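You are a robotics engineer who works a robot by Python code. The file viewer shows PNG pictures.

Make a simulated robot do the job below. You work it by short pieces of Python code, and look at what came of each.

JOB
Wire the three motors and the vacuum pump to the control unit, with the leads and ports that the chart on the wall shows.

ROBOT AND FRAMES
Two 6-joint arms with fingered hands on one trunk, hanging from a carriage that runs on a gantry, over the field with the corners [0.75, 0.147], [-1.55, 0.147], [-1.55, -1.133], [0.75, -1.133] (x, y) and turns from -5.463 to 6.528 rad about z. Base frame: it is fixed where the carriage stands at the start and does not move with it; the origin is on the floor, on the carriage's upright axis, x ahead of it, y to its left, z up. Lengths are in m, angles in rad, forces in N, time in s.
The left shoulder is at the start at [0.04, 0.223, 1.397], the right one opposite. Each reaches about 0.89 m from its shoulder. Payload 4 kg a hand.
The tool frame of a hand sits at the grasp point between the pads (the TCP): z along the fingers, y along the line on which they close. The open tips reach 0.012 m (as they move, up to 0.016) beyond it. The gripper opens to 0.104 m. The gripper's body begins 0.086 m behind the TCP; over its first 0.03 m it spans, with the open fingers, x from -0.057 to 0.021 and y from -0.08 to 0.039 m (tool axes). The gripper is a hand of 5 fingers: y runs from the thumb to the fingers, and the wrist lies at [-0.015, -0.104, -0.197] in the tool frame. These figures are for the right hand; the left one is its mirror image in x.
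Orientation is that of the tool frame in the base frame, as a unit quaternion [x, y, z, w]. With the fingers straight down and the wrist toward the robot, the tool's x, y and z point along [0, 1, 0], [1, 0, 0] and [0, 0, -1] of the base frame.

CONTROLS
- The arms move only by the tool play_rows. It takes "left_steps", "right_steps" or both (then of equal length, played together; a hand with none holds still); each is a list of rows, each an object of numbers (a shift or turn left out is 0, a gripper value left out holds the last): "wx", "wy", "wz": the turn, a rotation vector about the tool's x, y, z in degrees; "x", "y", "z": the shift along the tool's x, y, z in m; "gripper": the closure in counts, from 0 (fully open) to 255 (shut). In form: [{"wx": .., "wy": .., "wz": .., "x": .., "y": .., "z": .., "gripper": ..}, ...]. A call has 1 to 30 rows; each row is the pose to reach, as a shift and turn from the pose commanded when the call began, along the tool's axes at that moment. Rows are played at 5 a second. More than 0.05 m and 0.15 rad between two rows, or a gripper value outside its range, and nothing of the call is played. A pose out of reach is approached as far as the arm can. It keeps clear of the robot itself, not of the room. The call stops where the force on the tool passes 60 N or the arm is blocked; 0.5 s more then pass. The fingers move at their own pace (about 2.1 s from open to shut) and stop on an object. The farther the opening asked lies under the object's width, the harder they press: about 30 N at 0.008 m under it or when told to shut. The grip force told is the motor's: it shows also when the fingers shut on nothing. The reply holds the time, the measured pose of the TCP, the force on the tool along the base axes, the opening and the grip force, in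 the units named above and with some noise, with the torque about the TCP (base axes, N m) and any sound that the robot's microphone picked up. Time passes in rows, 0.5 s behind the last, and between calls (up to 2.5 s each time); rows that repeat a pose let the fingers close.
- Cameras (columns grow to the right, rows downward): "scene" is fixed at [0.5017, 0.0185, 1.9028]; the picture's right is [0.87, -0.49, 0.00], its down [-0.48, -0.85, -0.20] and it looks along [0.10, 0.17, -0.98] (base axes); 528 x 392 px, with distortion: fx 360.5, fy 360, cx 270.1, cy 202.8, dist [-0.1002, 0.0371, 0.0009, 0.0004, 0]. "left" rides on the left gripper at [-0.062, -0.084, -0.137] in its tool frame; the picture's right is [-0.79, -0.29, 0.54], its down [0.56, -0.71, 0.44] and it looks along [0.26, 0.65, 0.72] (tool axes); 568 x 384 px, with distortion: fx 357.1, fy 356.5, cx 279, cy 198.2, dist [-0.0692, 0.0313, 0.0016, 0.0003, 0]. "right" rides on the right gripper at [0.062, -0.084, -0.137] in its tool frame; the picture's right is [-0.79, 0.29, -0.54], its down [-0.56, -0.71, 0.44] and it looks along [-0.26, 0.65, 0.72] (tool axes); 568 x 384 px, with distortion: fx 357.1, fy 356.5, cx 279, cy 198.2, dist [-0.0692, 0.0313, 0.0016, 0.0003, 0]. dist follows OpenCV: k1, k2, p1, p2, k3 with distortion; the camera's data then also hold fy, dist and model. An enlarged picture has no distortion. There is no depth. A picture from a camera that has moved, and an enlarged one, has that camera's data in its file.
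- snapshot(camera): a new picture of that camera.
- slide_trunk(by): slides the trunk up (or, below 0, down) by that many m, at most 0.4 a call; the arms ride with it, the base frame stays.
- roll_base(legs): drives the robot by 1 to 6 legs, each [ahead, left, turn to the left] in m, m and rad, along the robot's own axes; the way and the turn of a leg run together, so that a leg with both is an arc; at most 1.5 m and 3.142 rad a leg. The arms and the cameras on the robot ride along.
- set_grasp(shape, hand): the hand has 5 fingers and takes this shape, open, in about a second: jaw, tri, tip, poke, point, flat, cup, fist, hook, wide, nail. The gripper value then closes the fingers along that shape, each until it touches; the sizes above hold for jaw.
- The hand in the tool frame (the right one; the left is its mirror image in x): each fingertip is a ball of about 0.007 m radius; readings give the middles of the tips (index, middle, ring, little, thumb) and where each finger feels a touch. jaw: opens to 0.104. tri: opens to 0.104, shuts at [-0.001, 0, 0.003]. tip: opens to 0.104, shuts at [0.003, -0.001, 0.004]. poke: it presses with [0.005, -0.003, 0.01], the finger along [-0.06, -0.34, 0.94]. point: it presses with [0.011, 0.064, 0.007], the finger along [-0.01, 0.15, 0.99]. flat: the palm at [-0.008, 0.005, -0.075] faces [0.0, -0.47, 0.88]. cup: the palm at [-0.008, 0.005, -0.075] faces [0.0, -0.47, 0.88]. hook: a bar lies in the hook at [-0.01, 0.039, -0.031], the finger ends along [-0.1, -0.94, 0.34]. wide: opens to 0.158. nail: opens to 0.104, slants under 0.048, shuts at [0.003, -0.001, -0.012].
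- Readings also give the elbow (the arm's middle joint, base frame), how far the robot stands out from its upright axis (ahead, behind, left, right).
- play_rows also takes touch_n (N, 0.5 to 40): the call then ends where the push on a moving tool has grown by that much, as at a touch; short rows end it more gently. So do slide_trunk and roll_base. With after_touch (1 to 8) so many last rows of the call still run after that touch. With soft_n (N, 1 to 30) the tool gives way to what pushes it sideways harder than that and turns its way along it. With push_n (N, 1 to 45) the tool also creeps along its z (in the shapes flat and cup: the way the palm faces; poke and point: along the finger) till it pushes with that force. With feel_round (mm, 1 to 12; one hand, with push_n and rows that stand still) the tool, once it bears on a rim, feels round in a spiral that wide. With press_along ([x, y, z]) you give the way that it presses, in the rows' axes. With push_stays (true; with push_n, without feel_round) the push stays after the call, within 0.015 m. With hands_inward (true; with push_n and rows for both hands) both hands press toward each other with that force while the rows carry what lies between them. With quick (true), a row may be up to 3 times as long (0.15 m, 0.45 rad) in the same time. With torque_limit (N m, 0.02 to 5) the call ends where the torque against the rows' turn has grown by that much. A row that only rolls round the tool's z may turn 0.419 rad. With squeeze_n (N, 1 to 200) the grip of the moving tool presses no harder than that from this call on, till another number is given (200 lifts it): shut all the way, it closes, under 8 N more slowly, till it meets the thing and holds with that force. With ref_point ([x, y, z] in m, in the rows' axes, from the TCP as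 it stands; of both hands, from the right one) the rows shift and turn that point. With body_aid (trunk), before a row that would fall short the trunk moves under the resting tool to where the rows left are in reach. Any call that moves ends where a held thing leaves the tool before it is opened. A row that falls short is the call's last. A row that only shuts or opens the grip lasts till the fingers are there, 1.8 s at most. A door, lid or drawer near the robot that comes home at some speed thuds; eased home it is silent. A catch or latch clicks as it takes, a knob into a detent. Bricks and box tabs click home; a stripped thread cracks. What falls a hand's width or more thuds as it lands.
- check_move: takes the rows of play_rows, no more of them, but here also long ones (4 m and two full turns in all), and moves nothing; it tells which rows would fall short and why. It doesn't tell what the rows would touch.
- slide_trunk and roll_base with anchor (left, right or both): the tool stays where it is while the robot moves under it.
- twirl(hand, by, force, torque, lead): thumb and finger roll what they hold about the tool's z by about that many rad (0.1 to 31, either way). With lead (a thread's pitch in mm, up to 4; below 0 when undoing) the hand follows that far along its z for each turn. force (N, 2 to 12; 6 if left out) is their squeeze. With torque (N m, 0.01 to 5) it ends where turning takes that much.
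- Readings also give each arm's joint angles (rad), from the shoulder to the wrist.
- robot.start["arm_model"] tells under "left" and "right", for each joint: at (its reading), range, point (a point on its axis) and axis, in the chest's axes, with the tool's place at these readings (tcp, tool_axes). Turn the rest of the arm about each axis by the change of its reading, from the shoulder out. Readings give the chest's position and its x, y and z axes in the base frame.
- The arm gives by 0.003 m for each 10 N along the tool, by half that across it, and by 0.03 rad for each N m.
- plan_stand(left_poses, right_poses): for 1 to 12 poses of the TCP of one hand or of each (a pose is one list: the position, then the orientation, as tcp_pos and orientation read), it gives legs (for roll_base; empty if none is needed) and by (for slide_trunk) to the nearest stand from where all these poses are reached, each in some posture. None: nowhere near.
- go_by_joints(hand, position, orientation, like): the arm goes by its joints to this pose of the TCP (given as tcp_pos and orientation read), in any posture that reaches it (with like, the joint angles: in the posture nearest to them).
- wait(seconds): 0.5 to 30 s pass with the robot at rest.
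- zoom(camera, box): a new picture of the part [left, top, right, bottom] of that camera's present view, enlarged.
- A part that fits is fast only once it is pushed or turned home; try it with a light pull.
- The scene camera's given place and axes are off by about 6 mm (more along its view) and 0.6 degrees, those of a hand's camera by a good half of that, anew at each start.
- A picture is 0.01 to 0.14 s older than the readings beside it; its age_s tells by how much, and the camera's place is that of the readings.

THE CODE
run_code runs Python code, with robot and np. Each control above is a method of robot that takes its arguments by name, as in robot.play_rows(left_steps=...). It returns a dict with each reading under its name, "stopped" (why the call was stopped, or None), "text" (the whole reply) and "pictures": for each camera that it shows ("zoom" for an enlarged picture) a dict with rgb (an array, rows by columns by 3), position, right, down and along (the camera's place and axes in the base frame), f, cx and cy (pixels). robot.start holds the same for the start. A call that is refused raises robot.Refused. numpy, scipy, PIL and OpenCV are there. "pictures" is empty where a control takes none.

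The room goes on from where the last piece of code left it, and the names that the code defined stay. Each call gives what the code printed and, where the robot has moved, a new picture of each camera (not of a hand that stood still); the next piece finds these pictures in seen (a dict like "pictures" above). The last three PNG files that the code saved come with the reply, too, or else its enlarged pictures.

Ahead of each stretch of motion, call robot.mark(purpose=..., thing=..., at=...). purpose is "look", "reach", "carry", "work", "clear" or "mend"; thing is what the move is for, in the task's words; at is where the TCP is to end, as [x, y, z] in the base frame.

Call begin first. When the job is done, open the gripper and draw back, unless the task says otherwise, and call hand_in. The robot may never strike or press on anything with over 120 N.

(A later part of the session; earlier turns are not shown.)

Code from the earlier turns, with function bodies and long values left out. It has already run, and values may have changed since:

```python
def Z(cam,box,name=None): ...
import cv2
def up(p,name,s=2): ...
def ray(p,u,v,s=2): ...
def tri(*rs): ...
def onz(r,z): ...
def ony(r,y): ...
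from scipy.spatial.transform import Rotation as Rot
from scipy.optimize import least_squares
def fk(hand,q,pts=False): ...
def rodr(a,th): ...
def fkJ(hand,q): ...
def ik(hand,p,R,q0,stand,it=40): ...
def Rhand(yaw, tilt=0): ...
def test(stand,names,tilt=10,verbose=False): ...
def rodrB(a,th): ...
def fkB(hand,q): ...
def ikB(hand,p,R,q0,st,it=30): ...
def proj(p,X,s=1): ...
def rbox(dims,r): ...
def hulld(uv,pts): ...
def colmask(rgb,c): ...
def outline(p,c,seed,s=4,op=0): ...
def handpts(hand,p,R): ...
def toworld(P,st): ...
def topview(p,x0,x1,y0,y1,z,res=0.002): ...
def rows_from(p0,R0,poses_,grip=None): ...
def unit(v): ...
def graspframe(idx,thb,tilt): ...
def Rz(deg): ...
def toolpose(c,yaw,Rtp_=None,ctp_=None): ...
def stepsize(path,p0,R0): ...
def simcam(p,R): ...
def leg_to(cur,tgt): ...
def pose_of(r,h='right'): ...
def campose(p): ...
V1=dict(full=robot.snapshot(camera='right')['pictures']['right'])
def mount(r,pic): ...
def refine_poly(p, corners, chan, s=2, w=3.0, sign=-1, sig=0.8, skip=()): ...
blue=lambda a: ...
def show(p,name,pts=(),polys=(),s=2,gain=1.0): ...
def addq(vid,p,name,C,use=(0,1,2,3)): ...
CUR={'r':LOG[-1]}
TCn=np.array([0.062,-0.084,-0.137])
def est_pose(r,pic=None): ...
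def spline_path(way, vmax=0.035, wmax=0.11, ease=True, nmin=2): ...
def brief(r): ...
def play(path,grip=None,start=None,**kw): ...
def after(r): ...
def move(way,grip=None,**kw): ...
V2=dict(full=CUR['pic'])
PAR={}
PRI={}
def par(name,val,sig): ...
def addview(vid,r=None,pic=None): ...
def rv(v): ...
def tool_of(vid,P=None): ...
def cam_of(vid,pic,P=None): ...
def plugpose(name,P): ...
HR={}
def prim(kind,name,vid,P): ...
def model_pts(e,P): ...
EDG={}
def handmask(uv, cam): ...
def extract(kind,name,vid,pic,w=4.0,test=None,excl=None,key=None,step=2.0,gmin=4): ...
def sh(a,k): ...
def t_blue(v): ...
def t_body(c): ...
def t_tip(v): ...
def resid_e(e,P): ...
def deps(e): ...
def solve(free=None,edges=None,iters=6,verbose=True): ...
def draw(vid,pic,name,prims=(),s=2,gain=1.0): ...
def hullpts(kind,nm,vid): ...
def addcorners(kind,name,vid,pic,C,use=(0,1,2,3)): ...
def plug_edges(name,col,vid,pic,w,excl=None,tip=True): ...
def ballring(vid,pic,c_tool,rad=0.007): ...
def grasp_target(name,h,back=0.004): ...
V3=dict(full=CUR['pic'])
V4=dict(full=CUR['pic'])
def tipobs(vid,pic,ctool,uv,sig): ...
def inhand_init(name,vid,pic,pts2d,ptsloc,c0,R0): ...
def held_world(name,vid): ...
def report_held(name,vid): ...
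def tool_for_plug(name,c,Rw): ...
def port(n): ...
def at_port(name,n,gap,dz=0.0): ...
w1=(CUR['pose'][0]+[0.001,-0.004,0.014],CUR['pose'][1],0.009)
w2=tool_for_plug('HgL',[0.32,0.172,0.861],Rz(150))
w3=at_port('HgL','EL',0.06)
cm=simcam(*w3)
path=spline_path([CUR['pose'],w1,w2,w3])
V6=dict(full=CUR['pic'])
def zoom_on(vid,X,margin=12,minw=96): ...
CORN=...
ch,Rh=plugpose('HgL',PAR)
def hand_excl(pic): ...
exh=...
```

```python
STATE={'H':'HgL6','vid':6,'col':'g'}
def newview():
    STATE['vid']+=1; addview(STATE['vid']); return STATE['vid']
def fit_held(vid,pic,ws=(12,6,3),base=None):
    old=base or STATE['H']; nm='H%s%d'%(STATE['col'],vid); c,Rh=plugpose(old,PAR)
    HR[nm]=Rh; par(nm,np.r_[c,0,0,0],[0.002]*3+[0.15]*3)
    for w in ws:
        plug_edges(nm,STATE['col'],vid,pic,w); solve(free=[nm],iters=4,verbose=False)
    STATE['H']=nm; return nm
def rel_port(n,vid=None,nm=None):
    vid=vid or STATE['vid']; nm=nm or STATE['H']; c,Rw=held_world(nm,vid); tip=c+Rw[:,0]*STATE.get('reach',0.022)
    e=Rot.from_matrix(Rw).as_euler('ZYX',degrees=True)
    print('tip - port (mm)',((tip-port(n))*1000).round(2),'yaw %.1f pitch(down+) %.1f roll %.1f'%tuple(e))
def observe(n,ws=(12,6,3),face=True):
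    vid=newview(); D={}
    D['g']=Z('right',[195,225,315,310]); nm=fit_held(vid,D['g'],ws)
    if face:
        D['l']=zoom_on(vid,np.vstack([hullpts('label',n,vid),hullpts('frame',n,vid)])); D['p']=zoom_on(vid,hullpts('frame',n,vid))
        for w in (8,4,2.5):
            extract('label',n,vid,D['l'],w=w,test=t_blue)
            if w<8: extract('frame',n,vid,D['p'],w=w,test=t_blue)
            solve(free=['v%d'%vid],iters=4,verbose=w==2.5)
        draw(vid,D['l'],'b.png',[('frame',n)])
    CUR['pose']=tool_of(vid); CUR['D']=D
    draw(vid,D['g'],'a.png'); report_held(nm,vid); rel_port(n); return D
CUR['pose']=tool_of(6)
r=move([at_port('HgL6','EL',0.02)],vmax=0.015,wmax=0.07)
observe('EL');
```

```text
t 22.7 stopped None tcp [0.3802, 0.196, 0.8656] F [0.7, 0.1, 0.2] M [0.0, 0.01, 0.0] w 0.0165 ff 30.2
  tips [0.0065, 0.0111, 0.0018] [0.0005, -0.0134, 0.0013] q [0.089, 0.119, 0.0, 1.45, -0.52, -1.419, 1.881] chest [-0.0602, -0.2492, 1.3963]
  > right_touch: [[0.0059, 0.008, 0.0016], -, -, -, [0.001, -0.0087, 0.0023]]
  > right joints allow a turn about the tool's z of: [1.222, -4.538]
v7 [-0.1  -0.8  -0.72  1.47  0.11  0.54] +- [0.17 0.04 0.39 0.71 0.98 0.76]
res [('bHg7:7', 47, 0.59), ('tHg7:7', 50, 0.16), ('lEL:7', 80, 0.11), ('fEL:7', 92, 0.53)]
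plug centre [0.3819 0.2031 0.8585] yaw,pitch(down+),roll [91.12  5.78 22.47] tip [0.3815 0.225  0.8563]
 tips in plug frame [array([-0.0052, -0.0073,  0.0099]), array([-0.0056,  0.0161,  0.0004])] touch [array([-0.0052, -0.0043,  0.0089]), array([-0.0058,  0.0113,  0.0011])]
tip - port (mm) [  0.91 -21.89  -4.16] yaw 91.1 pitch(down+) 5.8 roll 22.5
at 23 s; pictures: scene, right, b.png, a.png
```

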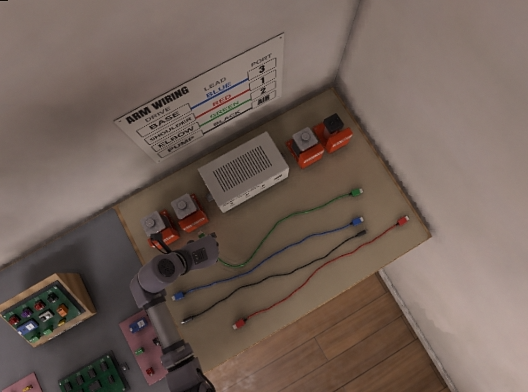

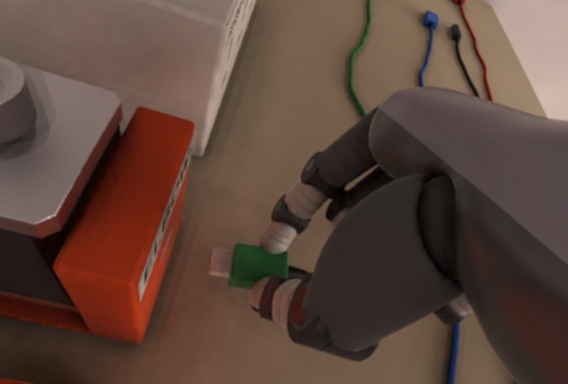

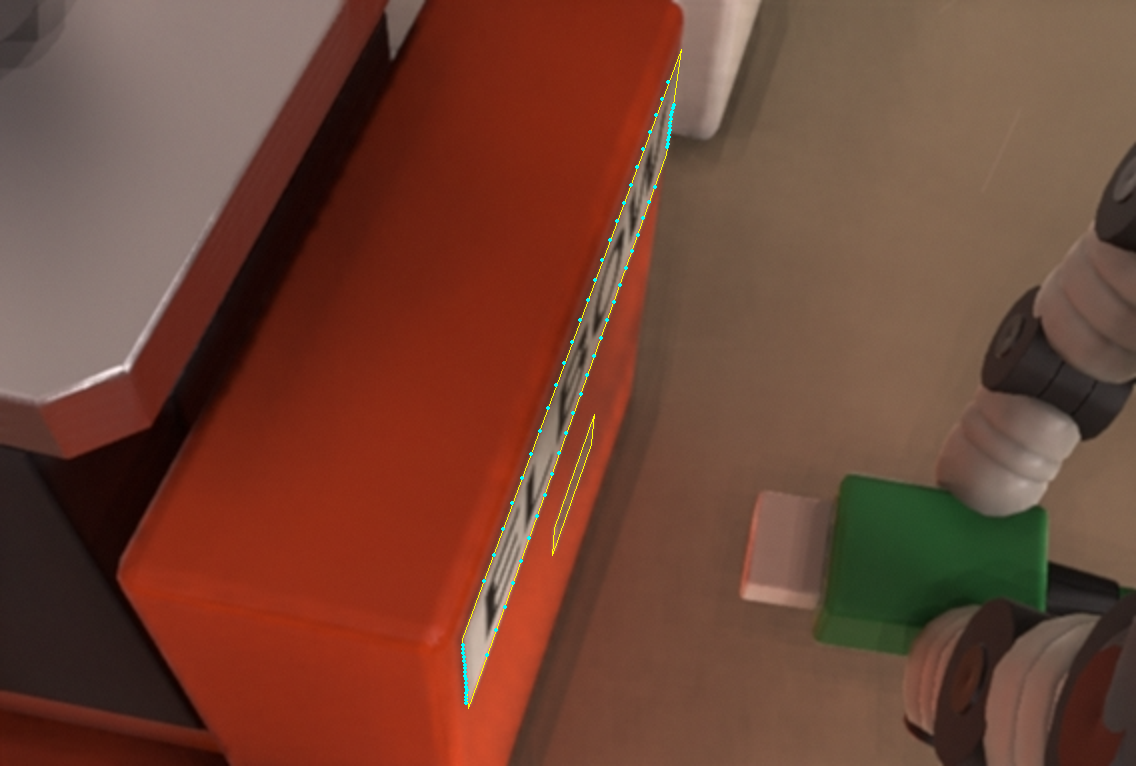

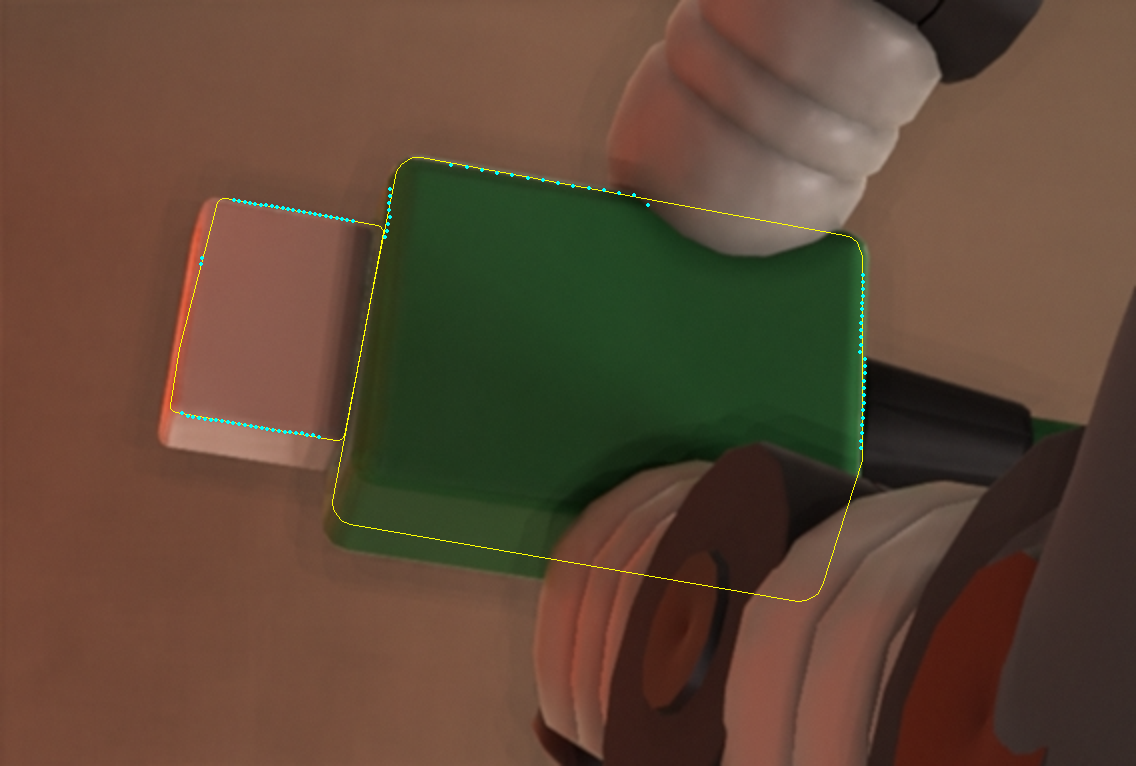

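```python
def t_any(v):
    g=np.linalg.norm(np.gradient(v,axis=1),axis=2)*5
    n=g.shape[1]; return g*np.exp(-0.5*((np.arange(n)-n//2)*0.2/4.0)**2)
def plug_edges(name,col,vid,pic,w,excl=None,tip=True):
    extract('body',name,vid,pic,w=w,test=t_body(col),excl=excl,gmin=1.2)
    if tip: extract('tip',name,vid,pic,w=w,test=t_any,excl=excl,gmin=2)
def body_outline(pic,col,near):
    m=(cv2.GaussianBlur(colmask(pic['rgb'],col),(0,0),1.0)>(-0.08 if col=='g' else 0)).astype(np.uint8)
    m=cv2.morphologyEx(m,cv2.MORPH_OPEN,np.ones((5,5)))
    n,l,st,ce=cv2.connectedComponentsWithStats(m)
    k=1+np.argmax([st[i,4]/(1+(np.linalg.norm(ce[i]-near)/80)**2) for i in range(1,n)])
    cs,_=cv2.findContours((l==k).astype(np.uint8),cv2.RETR_EXTERNAL,cv2.CHAIN_APPROX_NONE)
    return max(cs,key=len)[::3,0,:].astype(float)
def coarse(nm,col,vid,pic,sig):
    cam=cam_of(vid,pic); v0=PAR[nm].copy()
    ol=body_outline(pic,col,proj(cam,hullpts('body',nm,vid)).mean(0))
    def hp(v):
        P=dict(PAR); P[nm]=v; c,R,dd,r_=prim('body',nm,vid,P); return proj(cam,c+rbox(dd,r_)@R.T)
    v=v0.copy()
    for fs in (12,4,1.5):
        def f(v):
            d=hulld(hp(v),ol)+0.8; d=np.where(d>0,d,np.sign(d)*fs*np.sqrt(np.log1p((d/fs)**2)))
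            return np.r_[d/fs*0.5,(v-v0)/sig]
        v=least_squares(f,v,x_scale=sig).x
    PAR[nm]=v
def fit_held(vid,pic,ws=(5,3),base=None):
    old=base or STATE['H']; nm='H%s%d'%(STATE['col'],vid); c,Rh=plugpose(old,PAR)
    HR[nm]=Rh; par(nm,np.r_[c,0,0,0],[0.002]*3+[0.06,0.1,0.2])
    coarse(nm,STATE['col'],vid,pic,PRI[nm][1])
    for w in ws:
        plug_edges(nm,STATE['col'],vid,pic,w); solve(free=[nm],iters=4,verbose=False)
    STATE['H']=nm; return nm
D=CUR['D']
for k in [k for k,e in EDG.items() if e['vid']==7 and e['kind']=='frame']: del EDG[k]
PAR['v7'][:]=0
for w in (8,4,2.5):
    extract('label','EL',7,D['l'],w=w,test=t_blue); solve(free=['v7'],iters=4,verbose=w==2.5)
nm=fit_held(7,D['g'],base='HgL6'); solve(free=[nm]); report_held(nm,7); rel_port('EL'); draw(7,D['g'],'a.png'); up(D['p'],'b.png')
```

```text
v7 [-0.18 -0.88 -0.38  0.33 -0.04  0.27] +- [0.18 0.06 0.43 0.96 1.   0.79]
res [('bHg7:7', 47, 0.59), ('tHg7:7', 50, 0.16), ('lEL:7', 81, 0.14)]
Hg7 [ 7.27 -1.66  7.73  0.67 -9.7  82.05] +- [ 0.05  0.1   0.17 15.61 15.05  6.68]
res [('bHg7:7', 50, 0.3), ('tHg7:7', 83, 0.08)]
plug centre [0.3801 0.2035 0.8609] yaw,pitch(down+),roll [94.57 -0.55  0.41] tip [0.3783 0.2255 0.8611]
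 tips in plug frame [array([-0.0058, -0.0118,  0.005 ]), array([-0.0047,  0.0134,  0.0049])] touch [array([-0.0055, -0.0087,  0.0051]), array([-0.0053,  0.0087,  0.0039])]
tip - port (mm) [ -2.2  -21.39   0.62] yaw 94.6 pitch(down+) -0.5 roll 0.4
at 23 s; pictures: a.png, b.png
```

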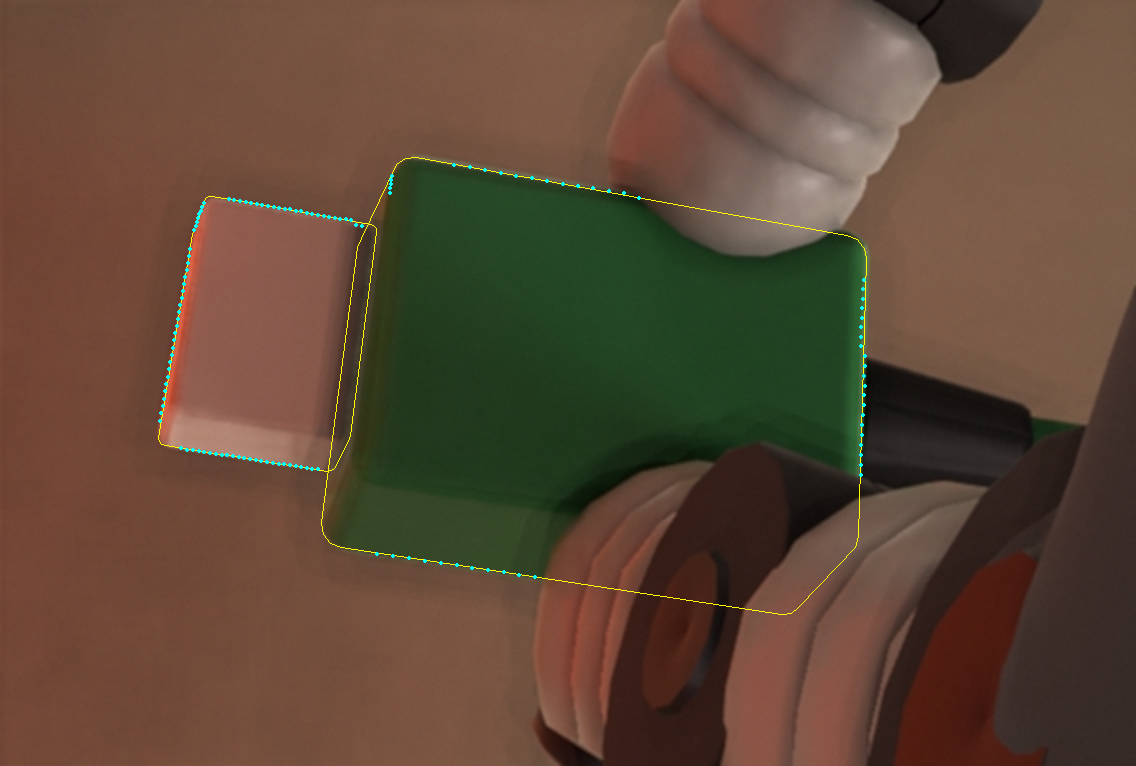

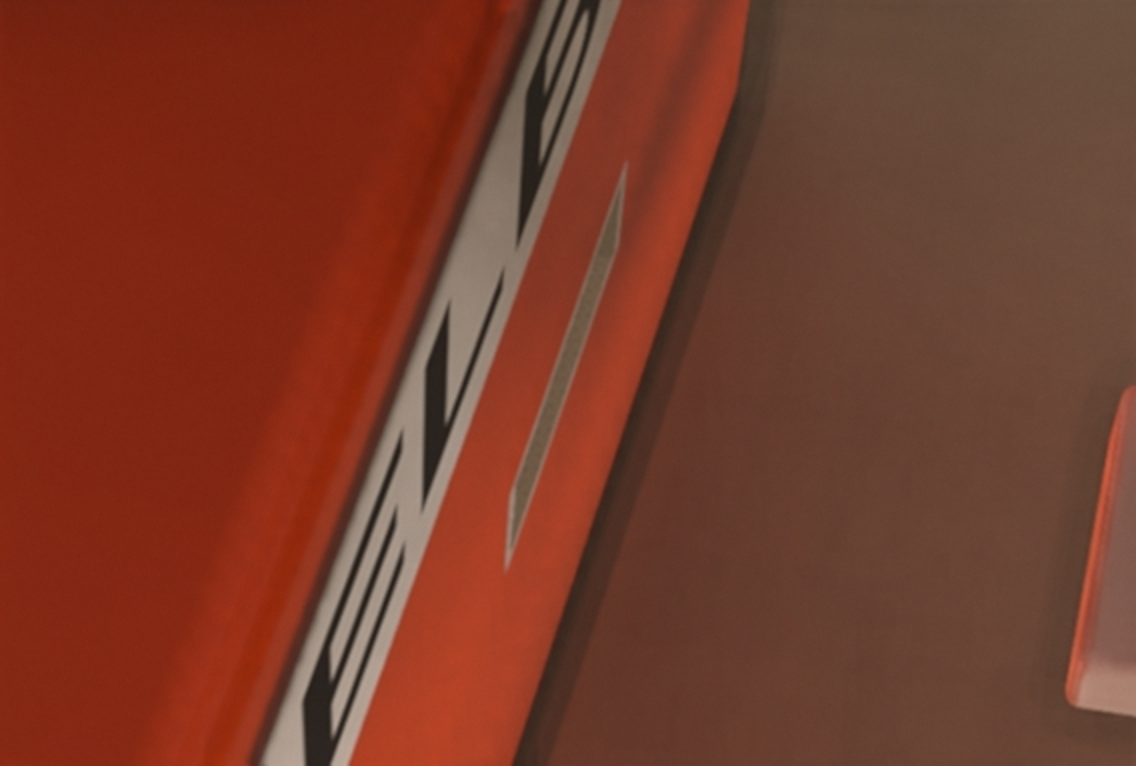

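```python
for w in (4,2.5):
    extract('frame','EL',7,D['p'],w=w,test=t_blue); solve(free=['v7'],iters=4,verbose=w==2.5)
rel_port('EL')
par('brk',[0.070,0.024,0.906,0.0015],[0.002,0.003,0.003,0.0005])
_prim0=prim
def prim(kind,name,vid,P):
    if kind=='brk':
        w,d,zt_,r_=P['brk']; z0=P['Zt'][0]
        return np.array([P['x'+name][0],P['Y'][0]+d/2,(zt_+z0)/2]),np.eye(3),np.array([w,d,zt_-z0]),r_
    return _prim0(kind,name,vid,P)
def deps(e):
    s={'mount','v%s'%e['vid'],e['name'],'x'+e['name']}
    k=e['kind']
    if k in('frame','label','brk','ring'): s|={'Y','Zp',k}
    if k=='brk': s|={'Zt'}
    if k in('body','tip'): s|={'body','tip'}|({'Zt'} if e['name'][0]=='T' else set())
    return s|set(e.get('more',()))
def t_orange(v):
    m=np.log((v[...,0]+4)/(v[...,1]+4)); g=np.linalg.norm(np.gradient(v,axis=1),axis=2)*5
    return g*((sh(m,-12)>0.85)&(sh(m,12)<0.7))
D['b']=zoom_on(7,hullpts('brk','EL',7),margin=5)
for w in (10,5,2.5):
    for vid,pic,n in ((1,V1['ba'],'BA'),(1,V1['el'],'EL'),(2,V2['ba'],'BA'),(3,V3['ba'],'BA'),(4,V4['ba'],'BA'),(6,V6['el'],'EL'),(7,D['b'],'EL')):
        extract('brk',n,vid,pic,w=w,test=t_orange,gmin=3)
    solve(free=['brk'],iters=4,verbose=w==2.5)
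solve(iters=4,verbose=['mount','Y','Zp','Zt','xEL','v7','Hg7','brk']); rel_port('EL')
draw(7,D['b'],'a.png'); draw(1,V1['ba'],'b.png')
```

```text
v7 [-0.1  -0.8  -0.72  1.47  0.08  0.64] +- [0.17 0.04 0.39 0.71 0.98 0.75]
res [('bHg7:7', 50, 0.3), ('tHg7:7', 83, 0.08), ('lEL:7', 81, 0.16), ('fEL:7', 92, 0.51)]
tip - port (mm) [ -2.14 -21.3    0.32] yaw 94.6 pitch(down+) -0.6 roll 0.4
brk [ 71.94  24.8  905.39   2.18] +- [0.03 0.07 0.05 0.06]
res [('bBA:1', 149, 0.33), ('bEL:1', 106, 0.32), ('bBA:2', 82, 0.28), ('bBA:3', 50, 0.28), ('bBA:4', 48, 0.28), ('bEL:6', 49, 1.11), ('bEL:7', 100, 0.69)]
mount [-1.63  1.42  5.28  5.27  2.82  0.33] +- [0.36 0.34 0.49 0.99 0.72 0.7 ]
Y [247.03] +- [0.33]
Zp [860.76] +- [0.49]
Zt [821.05] +- [0.49]
xEL [380.76] +- [0.31]
v7 [ 0.05 -0.51 -0.69  0.62  0.05  0.66] +- [0.31 0.31 0.23 0.81 0.92 0.76]
Hg7 [  7.22  -1.39   7.74   7.23 -14.01  83.73] +- [ 0.32  0.32  0.48 16.87 15.02  6.65]
brk [ 71.99  24.91 905.9    2.62] +- [0.11 0.1  0.51 0.13]
res [('tHgL6:6', 83, 0.06), ('lEL:6', 94, 0.17), ('fEL:6', 92, 0.15), ('bHg7:7', 50, 0.26), ('tHg7:7', 83, 0.14), ('lEL:7', 81, 0.12), ('fEL:7', 92, 0.57), ('bBA:1', 149, 0.19), ('bEL:1', 106, 0.22), ('bBA:2', 82, 0.23), ('bBA:3', 50, 0.12), ('bBA:4', 48, 0.12), ('bEL:6', 49, 0.63), ('bEL:7', 100, 0.17)]
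tip - port (mm) [ -2.   -21.28   0.1 ] yaw 94.7 pitch(down+) -0.8 roll 0.8
at 23 s; pictures: a.png, b.png
```

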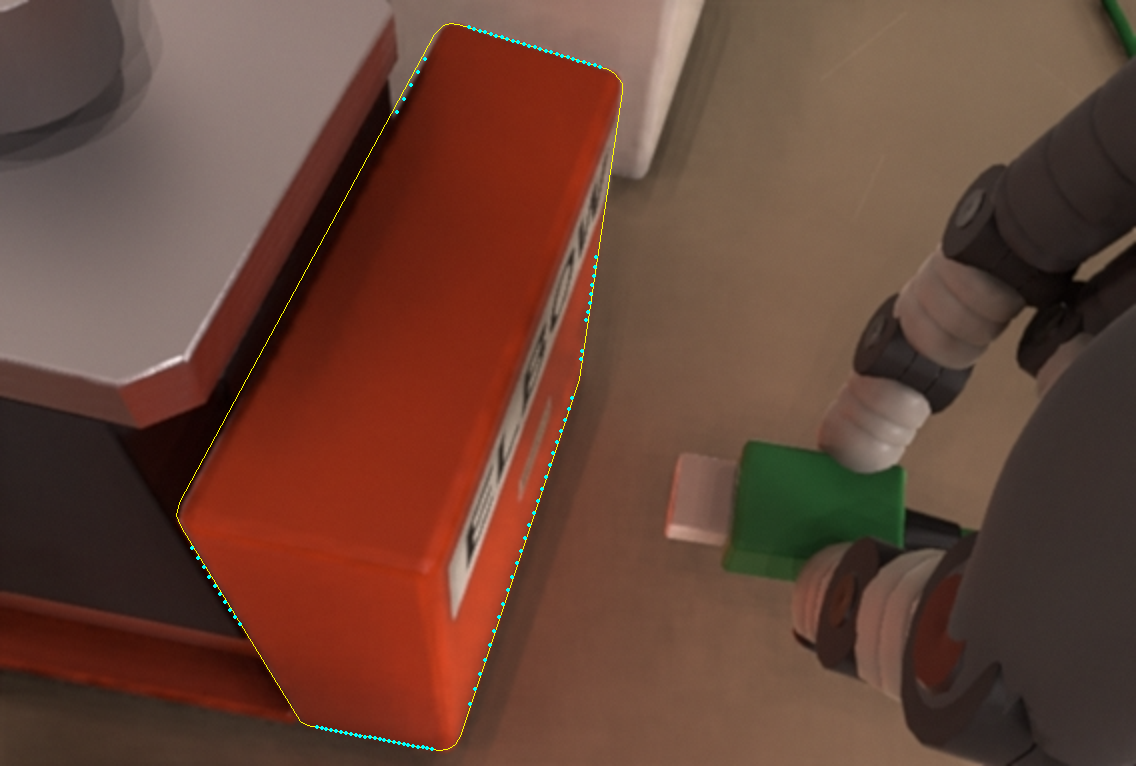

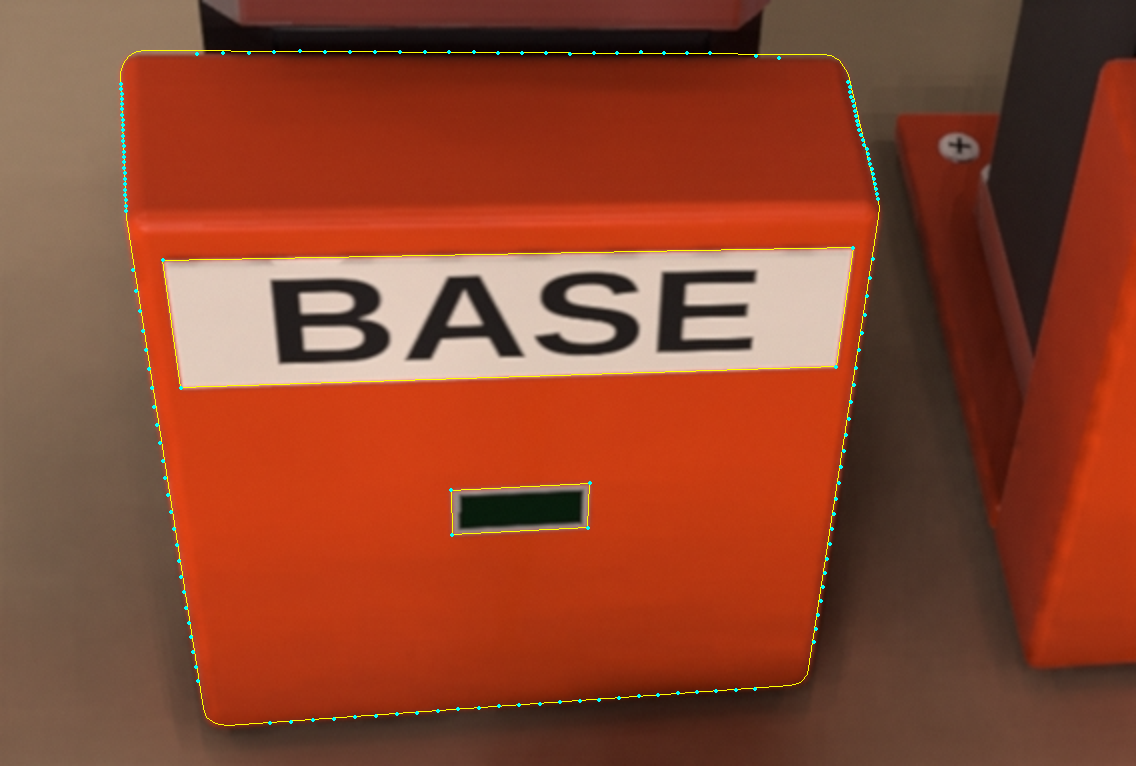

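```python
def observe(n,face=True,brk=True,ws=(5,3)):
    vid=newview(); D={}; CUR['D']=D
    D['g']=Z('right',[195,225,315,310])
    cam=cam_of(vid,CUR['pic']); graze=PAR['Y'][0]-cam['position'][1]
    D['b']=zoom_on(vid,hullpts('brk',n,vid),margin=5)
    face=face and graze>0.012
    if face: D['p']=zoom_on(vid,hullpts('frame',n,vid))
    for w in (7,4,2.5):
        if brk: extract('brk',n,vid,D['b'],w=w,test=t_orange,gmin=3)
        if face:
            extract('label',n,vid,D['b'],w=w,test=t_blue)
            if w<7: extract('frame',n,vid,D['p'],w=w,test=t_blue)
        solve(free=['v%d'%vid],iters=4,verbose=w==2.5)
    nm=fit_held(vid,D['g'],ws)
    draw(vid,D['b'],'b.png',[('frame',n)])
    CUR['pose']=tool_of(vid)
    draw(vid,D['g'],'a.png',[('frame',n)]); report_held(nm,vid); rel_port(n); return D
CUR['pose']=tool_of(7)
r=move([at_port(STATE['H'],'EL',0.004)],vmax=0.006,wmax=0.03)
observe('EL');
```

```text
t 23.9 stopped None tcp [0.3794, 0.2125, 0.8664] F [0.3, 0.7, -0.2] M [0.02, 0.03, -0.03] w 0.0165 ff 30.4
  tips [0.0065, 0.0111, 0.0018] [0.0005, -0.0134, 0.0013] q [0.173, 0.089, 0.0, 1.34, -0.574, -1.452, 1.951] chest [-0.0604, -0.249, 1.3963]
  > right_touch: [[0.0059, 0.0081, 0.0016], -, -, -, [0.0006, -0.0093, 0.0021]]
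  > right joints allow a turn about the tool's z of: [1.222, -4.538]
v8 [-0.89 -0.08  0.15  0.46  0.27 -0.24] +- [0.1  0.06 0.14 0.91 0.99 0.94]
res [('bEL:8', 98, 0.16)]
plug centre [0.3801 0.2208 0.8602] yaw,pitch(down+),roll [90.1   0.72 -2.55] tip [0.38   0.2428 0.8599]
 tips in plug frame [array([-0.0053, -0.0112,  0.0056]), array([-0.0042,  0.014 ,  0.0063])] touch [array([-0.0051, -0.0082,  0.0058]), array([-0.005 ,  0.01  ,  0.0053])]
tip - port (mm) [-0.73 -4.25 -0.82] yaw 90.1 pitch(down+) 0.7 roll -2.6
at 24 s; pictures: scene, right, b.png, a.png
```

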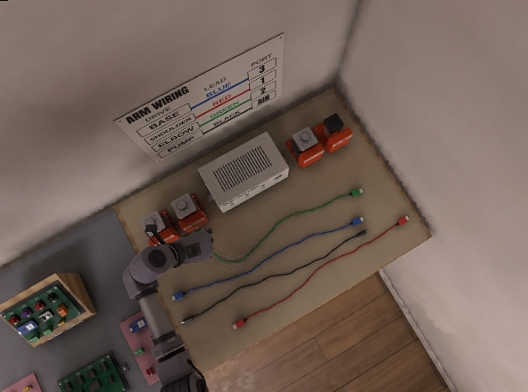

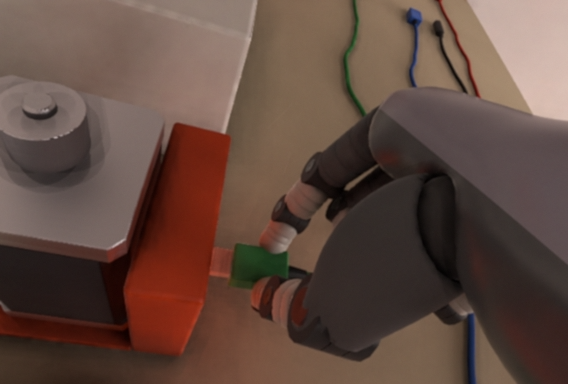

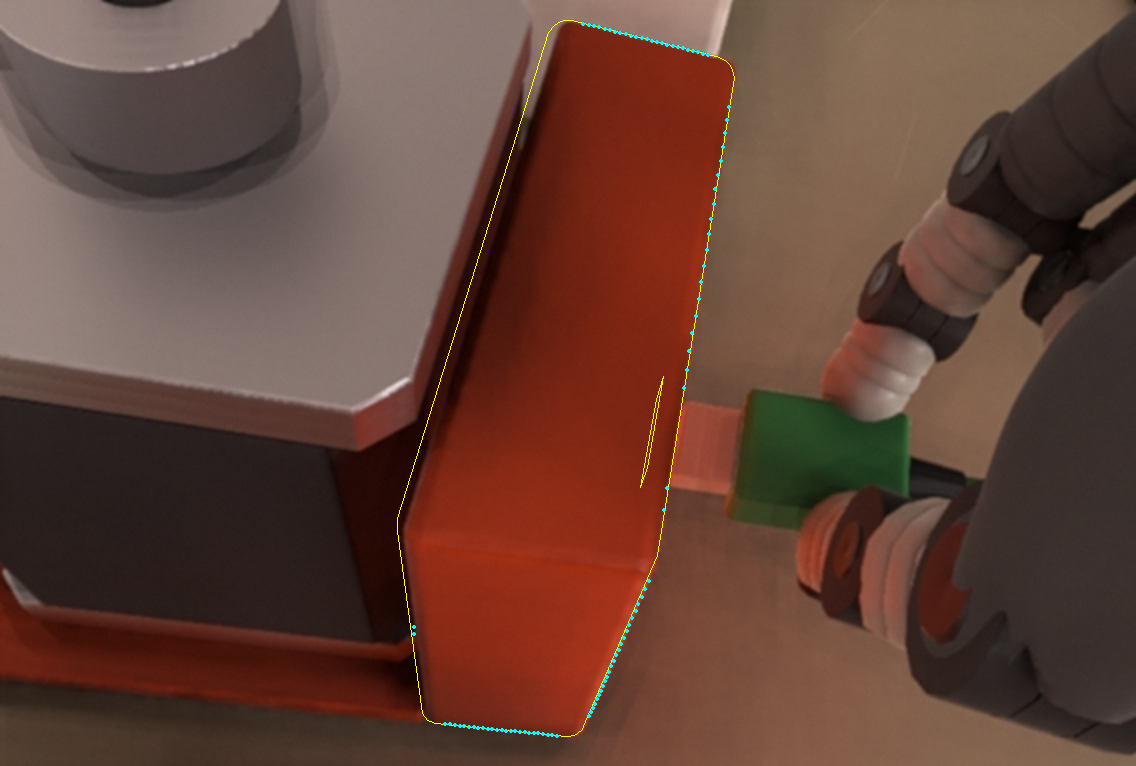

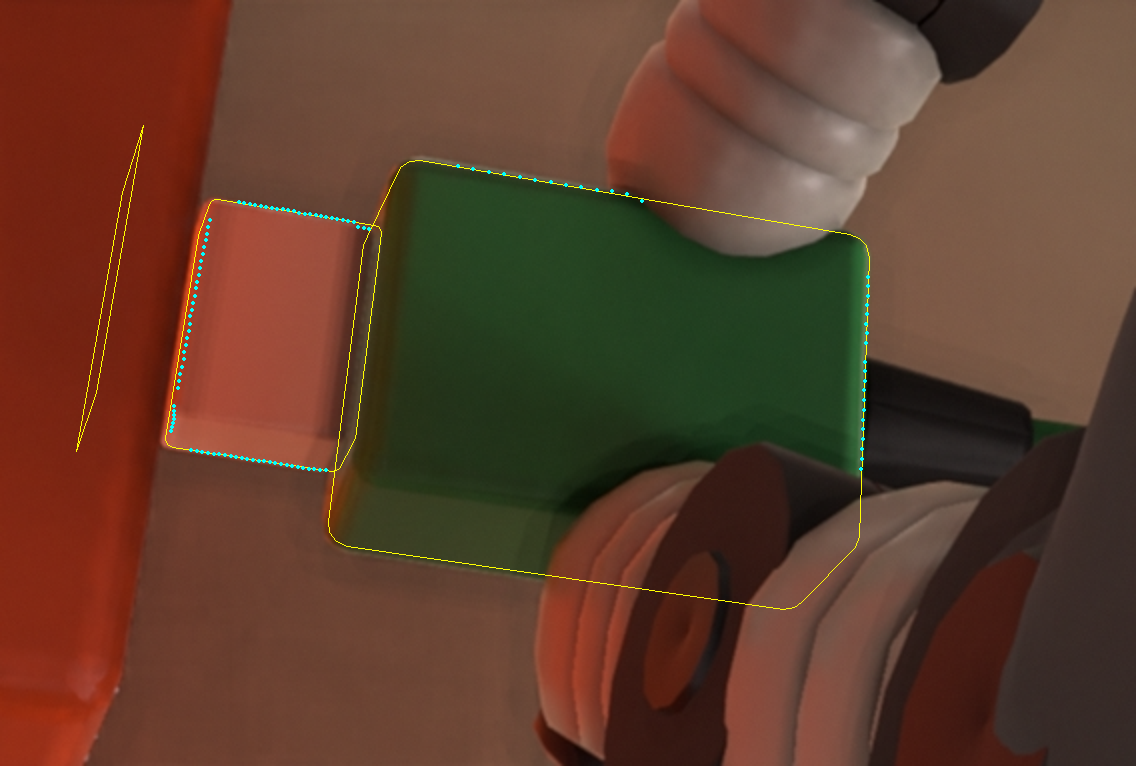

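```python
STATE['H']='Hg7'
for k in [k for k,e in EDG.items() if e['name']=='Hg8']: del EDG[k]
rel_port('EL')
robot.mark(purpose="work",thing="green lead's plug into the ELBOW port",at=at_port('Hg7','EL',-0.009)[0].round(3).tolist())
path=[at_port('Hg7','EL',g) for g in (0.003,0.002,0.001,0,-0.001,-0.002,-0.0035,-0.005,-0.0065,-0.008,-0.009,-0.010)]
r=play(path,touch_n=8)
def look_in(n,same=True):
    vid=newview(); D={}; CUR['D']=D
    D['g']=Z('right',[195,225,315,310]); D['b']=zoom_on(vid,hullpts('brk',n,vid),margin=5)
    for w in (7,4,2.5):
        extract('brk',n,vid,D['b'],w=w,test=t_orange,gmin=3); solve(free=['v%d'%vid],iters=4,verbose=w==2.5)
    CUR['pose']=tool_of(vid); rel_port(n)
    draw(vid,D['g'],'a.png',[('frame',n),('body',STATE['H']),('tip',STATE['H'])])
look_in('EL')
```

```text
tip - port (mm) [-1.25 -3.82  0.49] yaw 90.0 pitch(down+) -0.2 roll -0.4
t 26.8 stopped stopped in row 12 (right hand): the force on the tool changed by as much as was asked; the commanded pose now lies on the row's line, as far along as the tool got tcp [0.3809, 0.221, 0.8634] F [-0.6, -4.9, 2.5] M [0.04, -0.03, 0.02] w 0.0165 ff 29.4
  tips [0.0065, 0.0111, 0.0018] [-0.0012, -0.0133, 0.0009] q [0.206, 0.093, 0.0, 1.293, -0.567, -1.447, 1.948] chest [-0.0603, -0.2496, 1.3963]
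  > right_touch: [[0.0052, 0.008, 0.0021], -, -, -, [0.0, -0.0094, 0.0022]]
  > right joints allow a turn about the tool's z of: [1.222, -4.538]
  > stopped in row 12 (right hand): the force on the tool changed by as much as was asked; the commanded pose now lies on the row's line, as far along as the tool got
v9 [ 0.33 -0.32  0.59  0.58  0.24 -0.35] +- [0.1  0.09 0.14 0.96 0.98 0.97]
res [('bEL:9', 101, 0.34)]
tip - port (mm) [ 1.29  4.03 -1.93] yaw 90.0 pitch(down+) 0.5 roll -0.1
at 27 s; pictures: scene, right, a.png
```

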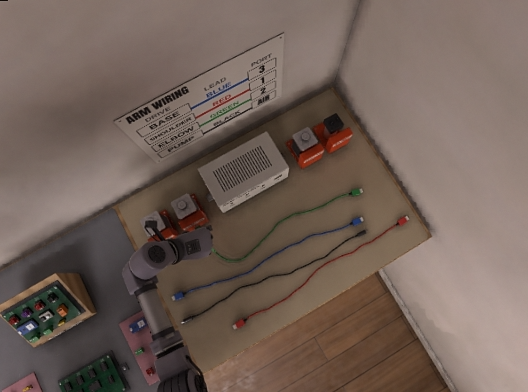

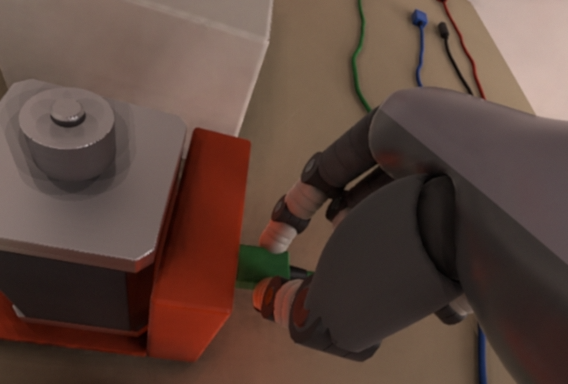

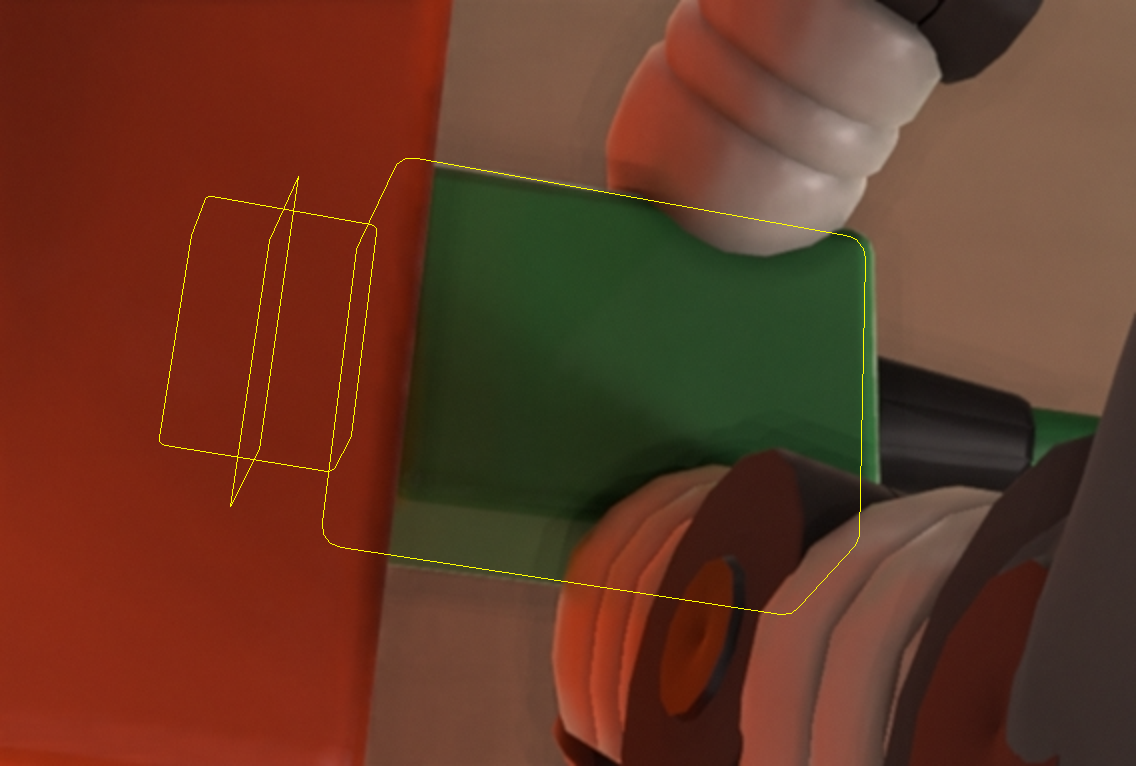

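```python
zs=Z('scene',[160,200,226,249]); up(zs,'b.png')
D=CUR['D']; nm='Hg9'; c,Rh=plugpose('Hg7',PAR); HR[nm]=Rh; par(nm,np.r_[c,0,0,0],[0.0008]*3+[0.04,0.1,0.1])
for w in (8,4,3):
    extract('body',nm,9,D['g'],w=w,test=t_body('g'),gmin=1.2,excl=[[(0,0),(470,0),(400,766),(0,766)]]); solve(free=[nm],iters=4,verbose=w==3)
report_held(nm,9); rel_port('EL',9,nm); draw(9,D['g'],'a.png',[('tip',nm),('frame','EL')])
```

```text
Hg9 [  6.61  -1.28   7.38  15.28 -66.61  67.88] +- [ 0.29  0.43  0.61 37.3  36.4  16.24]
res [('bHg9:9', 35, 0.17)]
plug centre [0.382  0.2284 0.8592] yaw,pitch(down+),roll [93.91 -3.32  0.69] tip [0.3805 0.2503 0.8605]
 tips in plug frame [array([-0.0054, -0.0112,  0.0054]), array([-0.0043,  0.0144,  0.0048])] touch [array([-0.0055, -0.0079,  0.0049]), array([-0.0043,  0.0102,  0.0037])]
tip - port (mm) [-0.27  3.26 -0.27] yaw 93.9 pitch(down+) -3.3 roll 0.7
at 27 s; pictures: b.png, a.png
```

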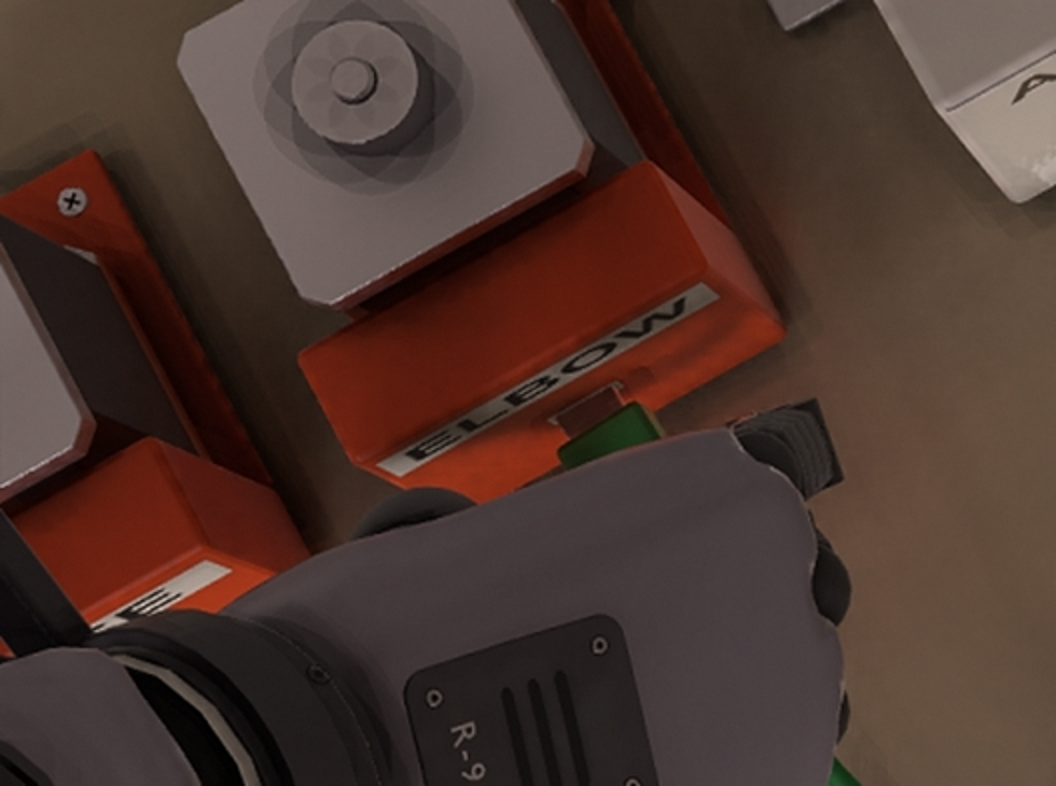

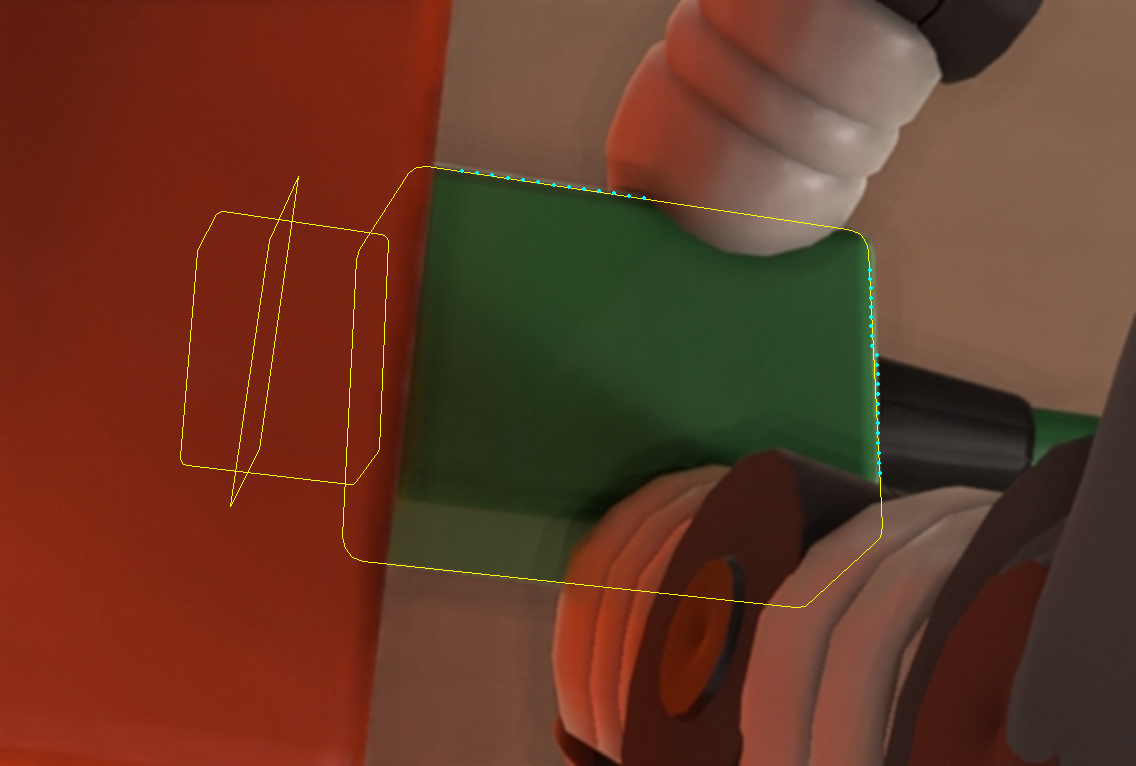

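```python
CUR['pose']=tool_of(9); p,R=CUR['pose']
path=[(p+np.array([-0.0012,0,0.0017])*min(1,k/2)+[0,0.001*k,0],R) for k in range(1,10)]
r=play(path,touch_n=14)
def fit_in(n,base):
    vid=STATE['vid']; D=CUR['D']; nm='H%s%d'%(STATE['col'],vid); c,Rh=plugpose(base,PAR); HR[nm]=Rh; par(nm,np.r_[c,0,0,0],[0.001]*3+[0.04,0.08,0.1])
    for w in (14,7,3):
        extract('body',nm,vid,D['g'],w=w,test=t_body(STATE['col']),gmin=1.2); solve(free=[nm],iters=4,verbose=False)
    report_held(nm,vid); rel_port(n,vid,nm); draw(vid,D['g'],'a.png',[('tip',nm),('frame',n)]); return nm
look_in('EL'); fit_in('EL','Hg9')
zs=Z('scene',[160,200,226,249]); up(zs,'b.png')
```

```text
t 29.0 stopped None tcp [0.3789, 0.2252, 0.8642] F [0.4, -9.7, 2.5] M [0.02, 0.02, -0.01] w 0.0168 ff 29.5
  tips [0.0069, 0.0119, 0.0024] [0.0, -0.0139, 0.0011] q [0.23, 0.087, 0.0, 1.269, -0.574, -1.45, 1.948] chest [-0.0625, -0.2514, 1.3981]
  > right_touch: [[0.0062, 0.0082, 0.0018], -, -, -, [0.0005, -0.0087, 0.0029]]
  > right joints allow a turn about the tool's z of: [1.222, -4.538]
  > heard: snap
v10 [ 0.16  0.13  0.44  0.31  0.27 -0.41] +- [0.1  0.08 0.15 0.95 0.98 0.97]
res [('bEL:10', 107, 0.32)]
tip - port (mm) [-0.02  9.43 -0.73] yaw 89.9 pitch(down+) 0.7 roll -0.1
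plug centre [0.3806 0.2336 0.8606] yaw,pitch(down+),roll [90.67 -8.58  2.  ] tip [0.3804 0.2554 0.8638]
 tips in plug frame [array([-0.0039, -0.0123,  0.0055]), array([-0.0031,  0.0144,  0.0048])] touch [array([-0.0036, -0.0085,  0.0059]), array([-0.0039,  0.0092,  0.0033])]
tip - port (mm) [-0.39  8.36  3.08] yaw 90.7 pitch(down+) -8.6 roll 2.0
at 29 s; pictures: scene, right, a.png, b.png
```

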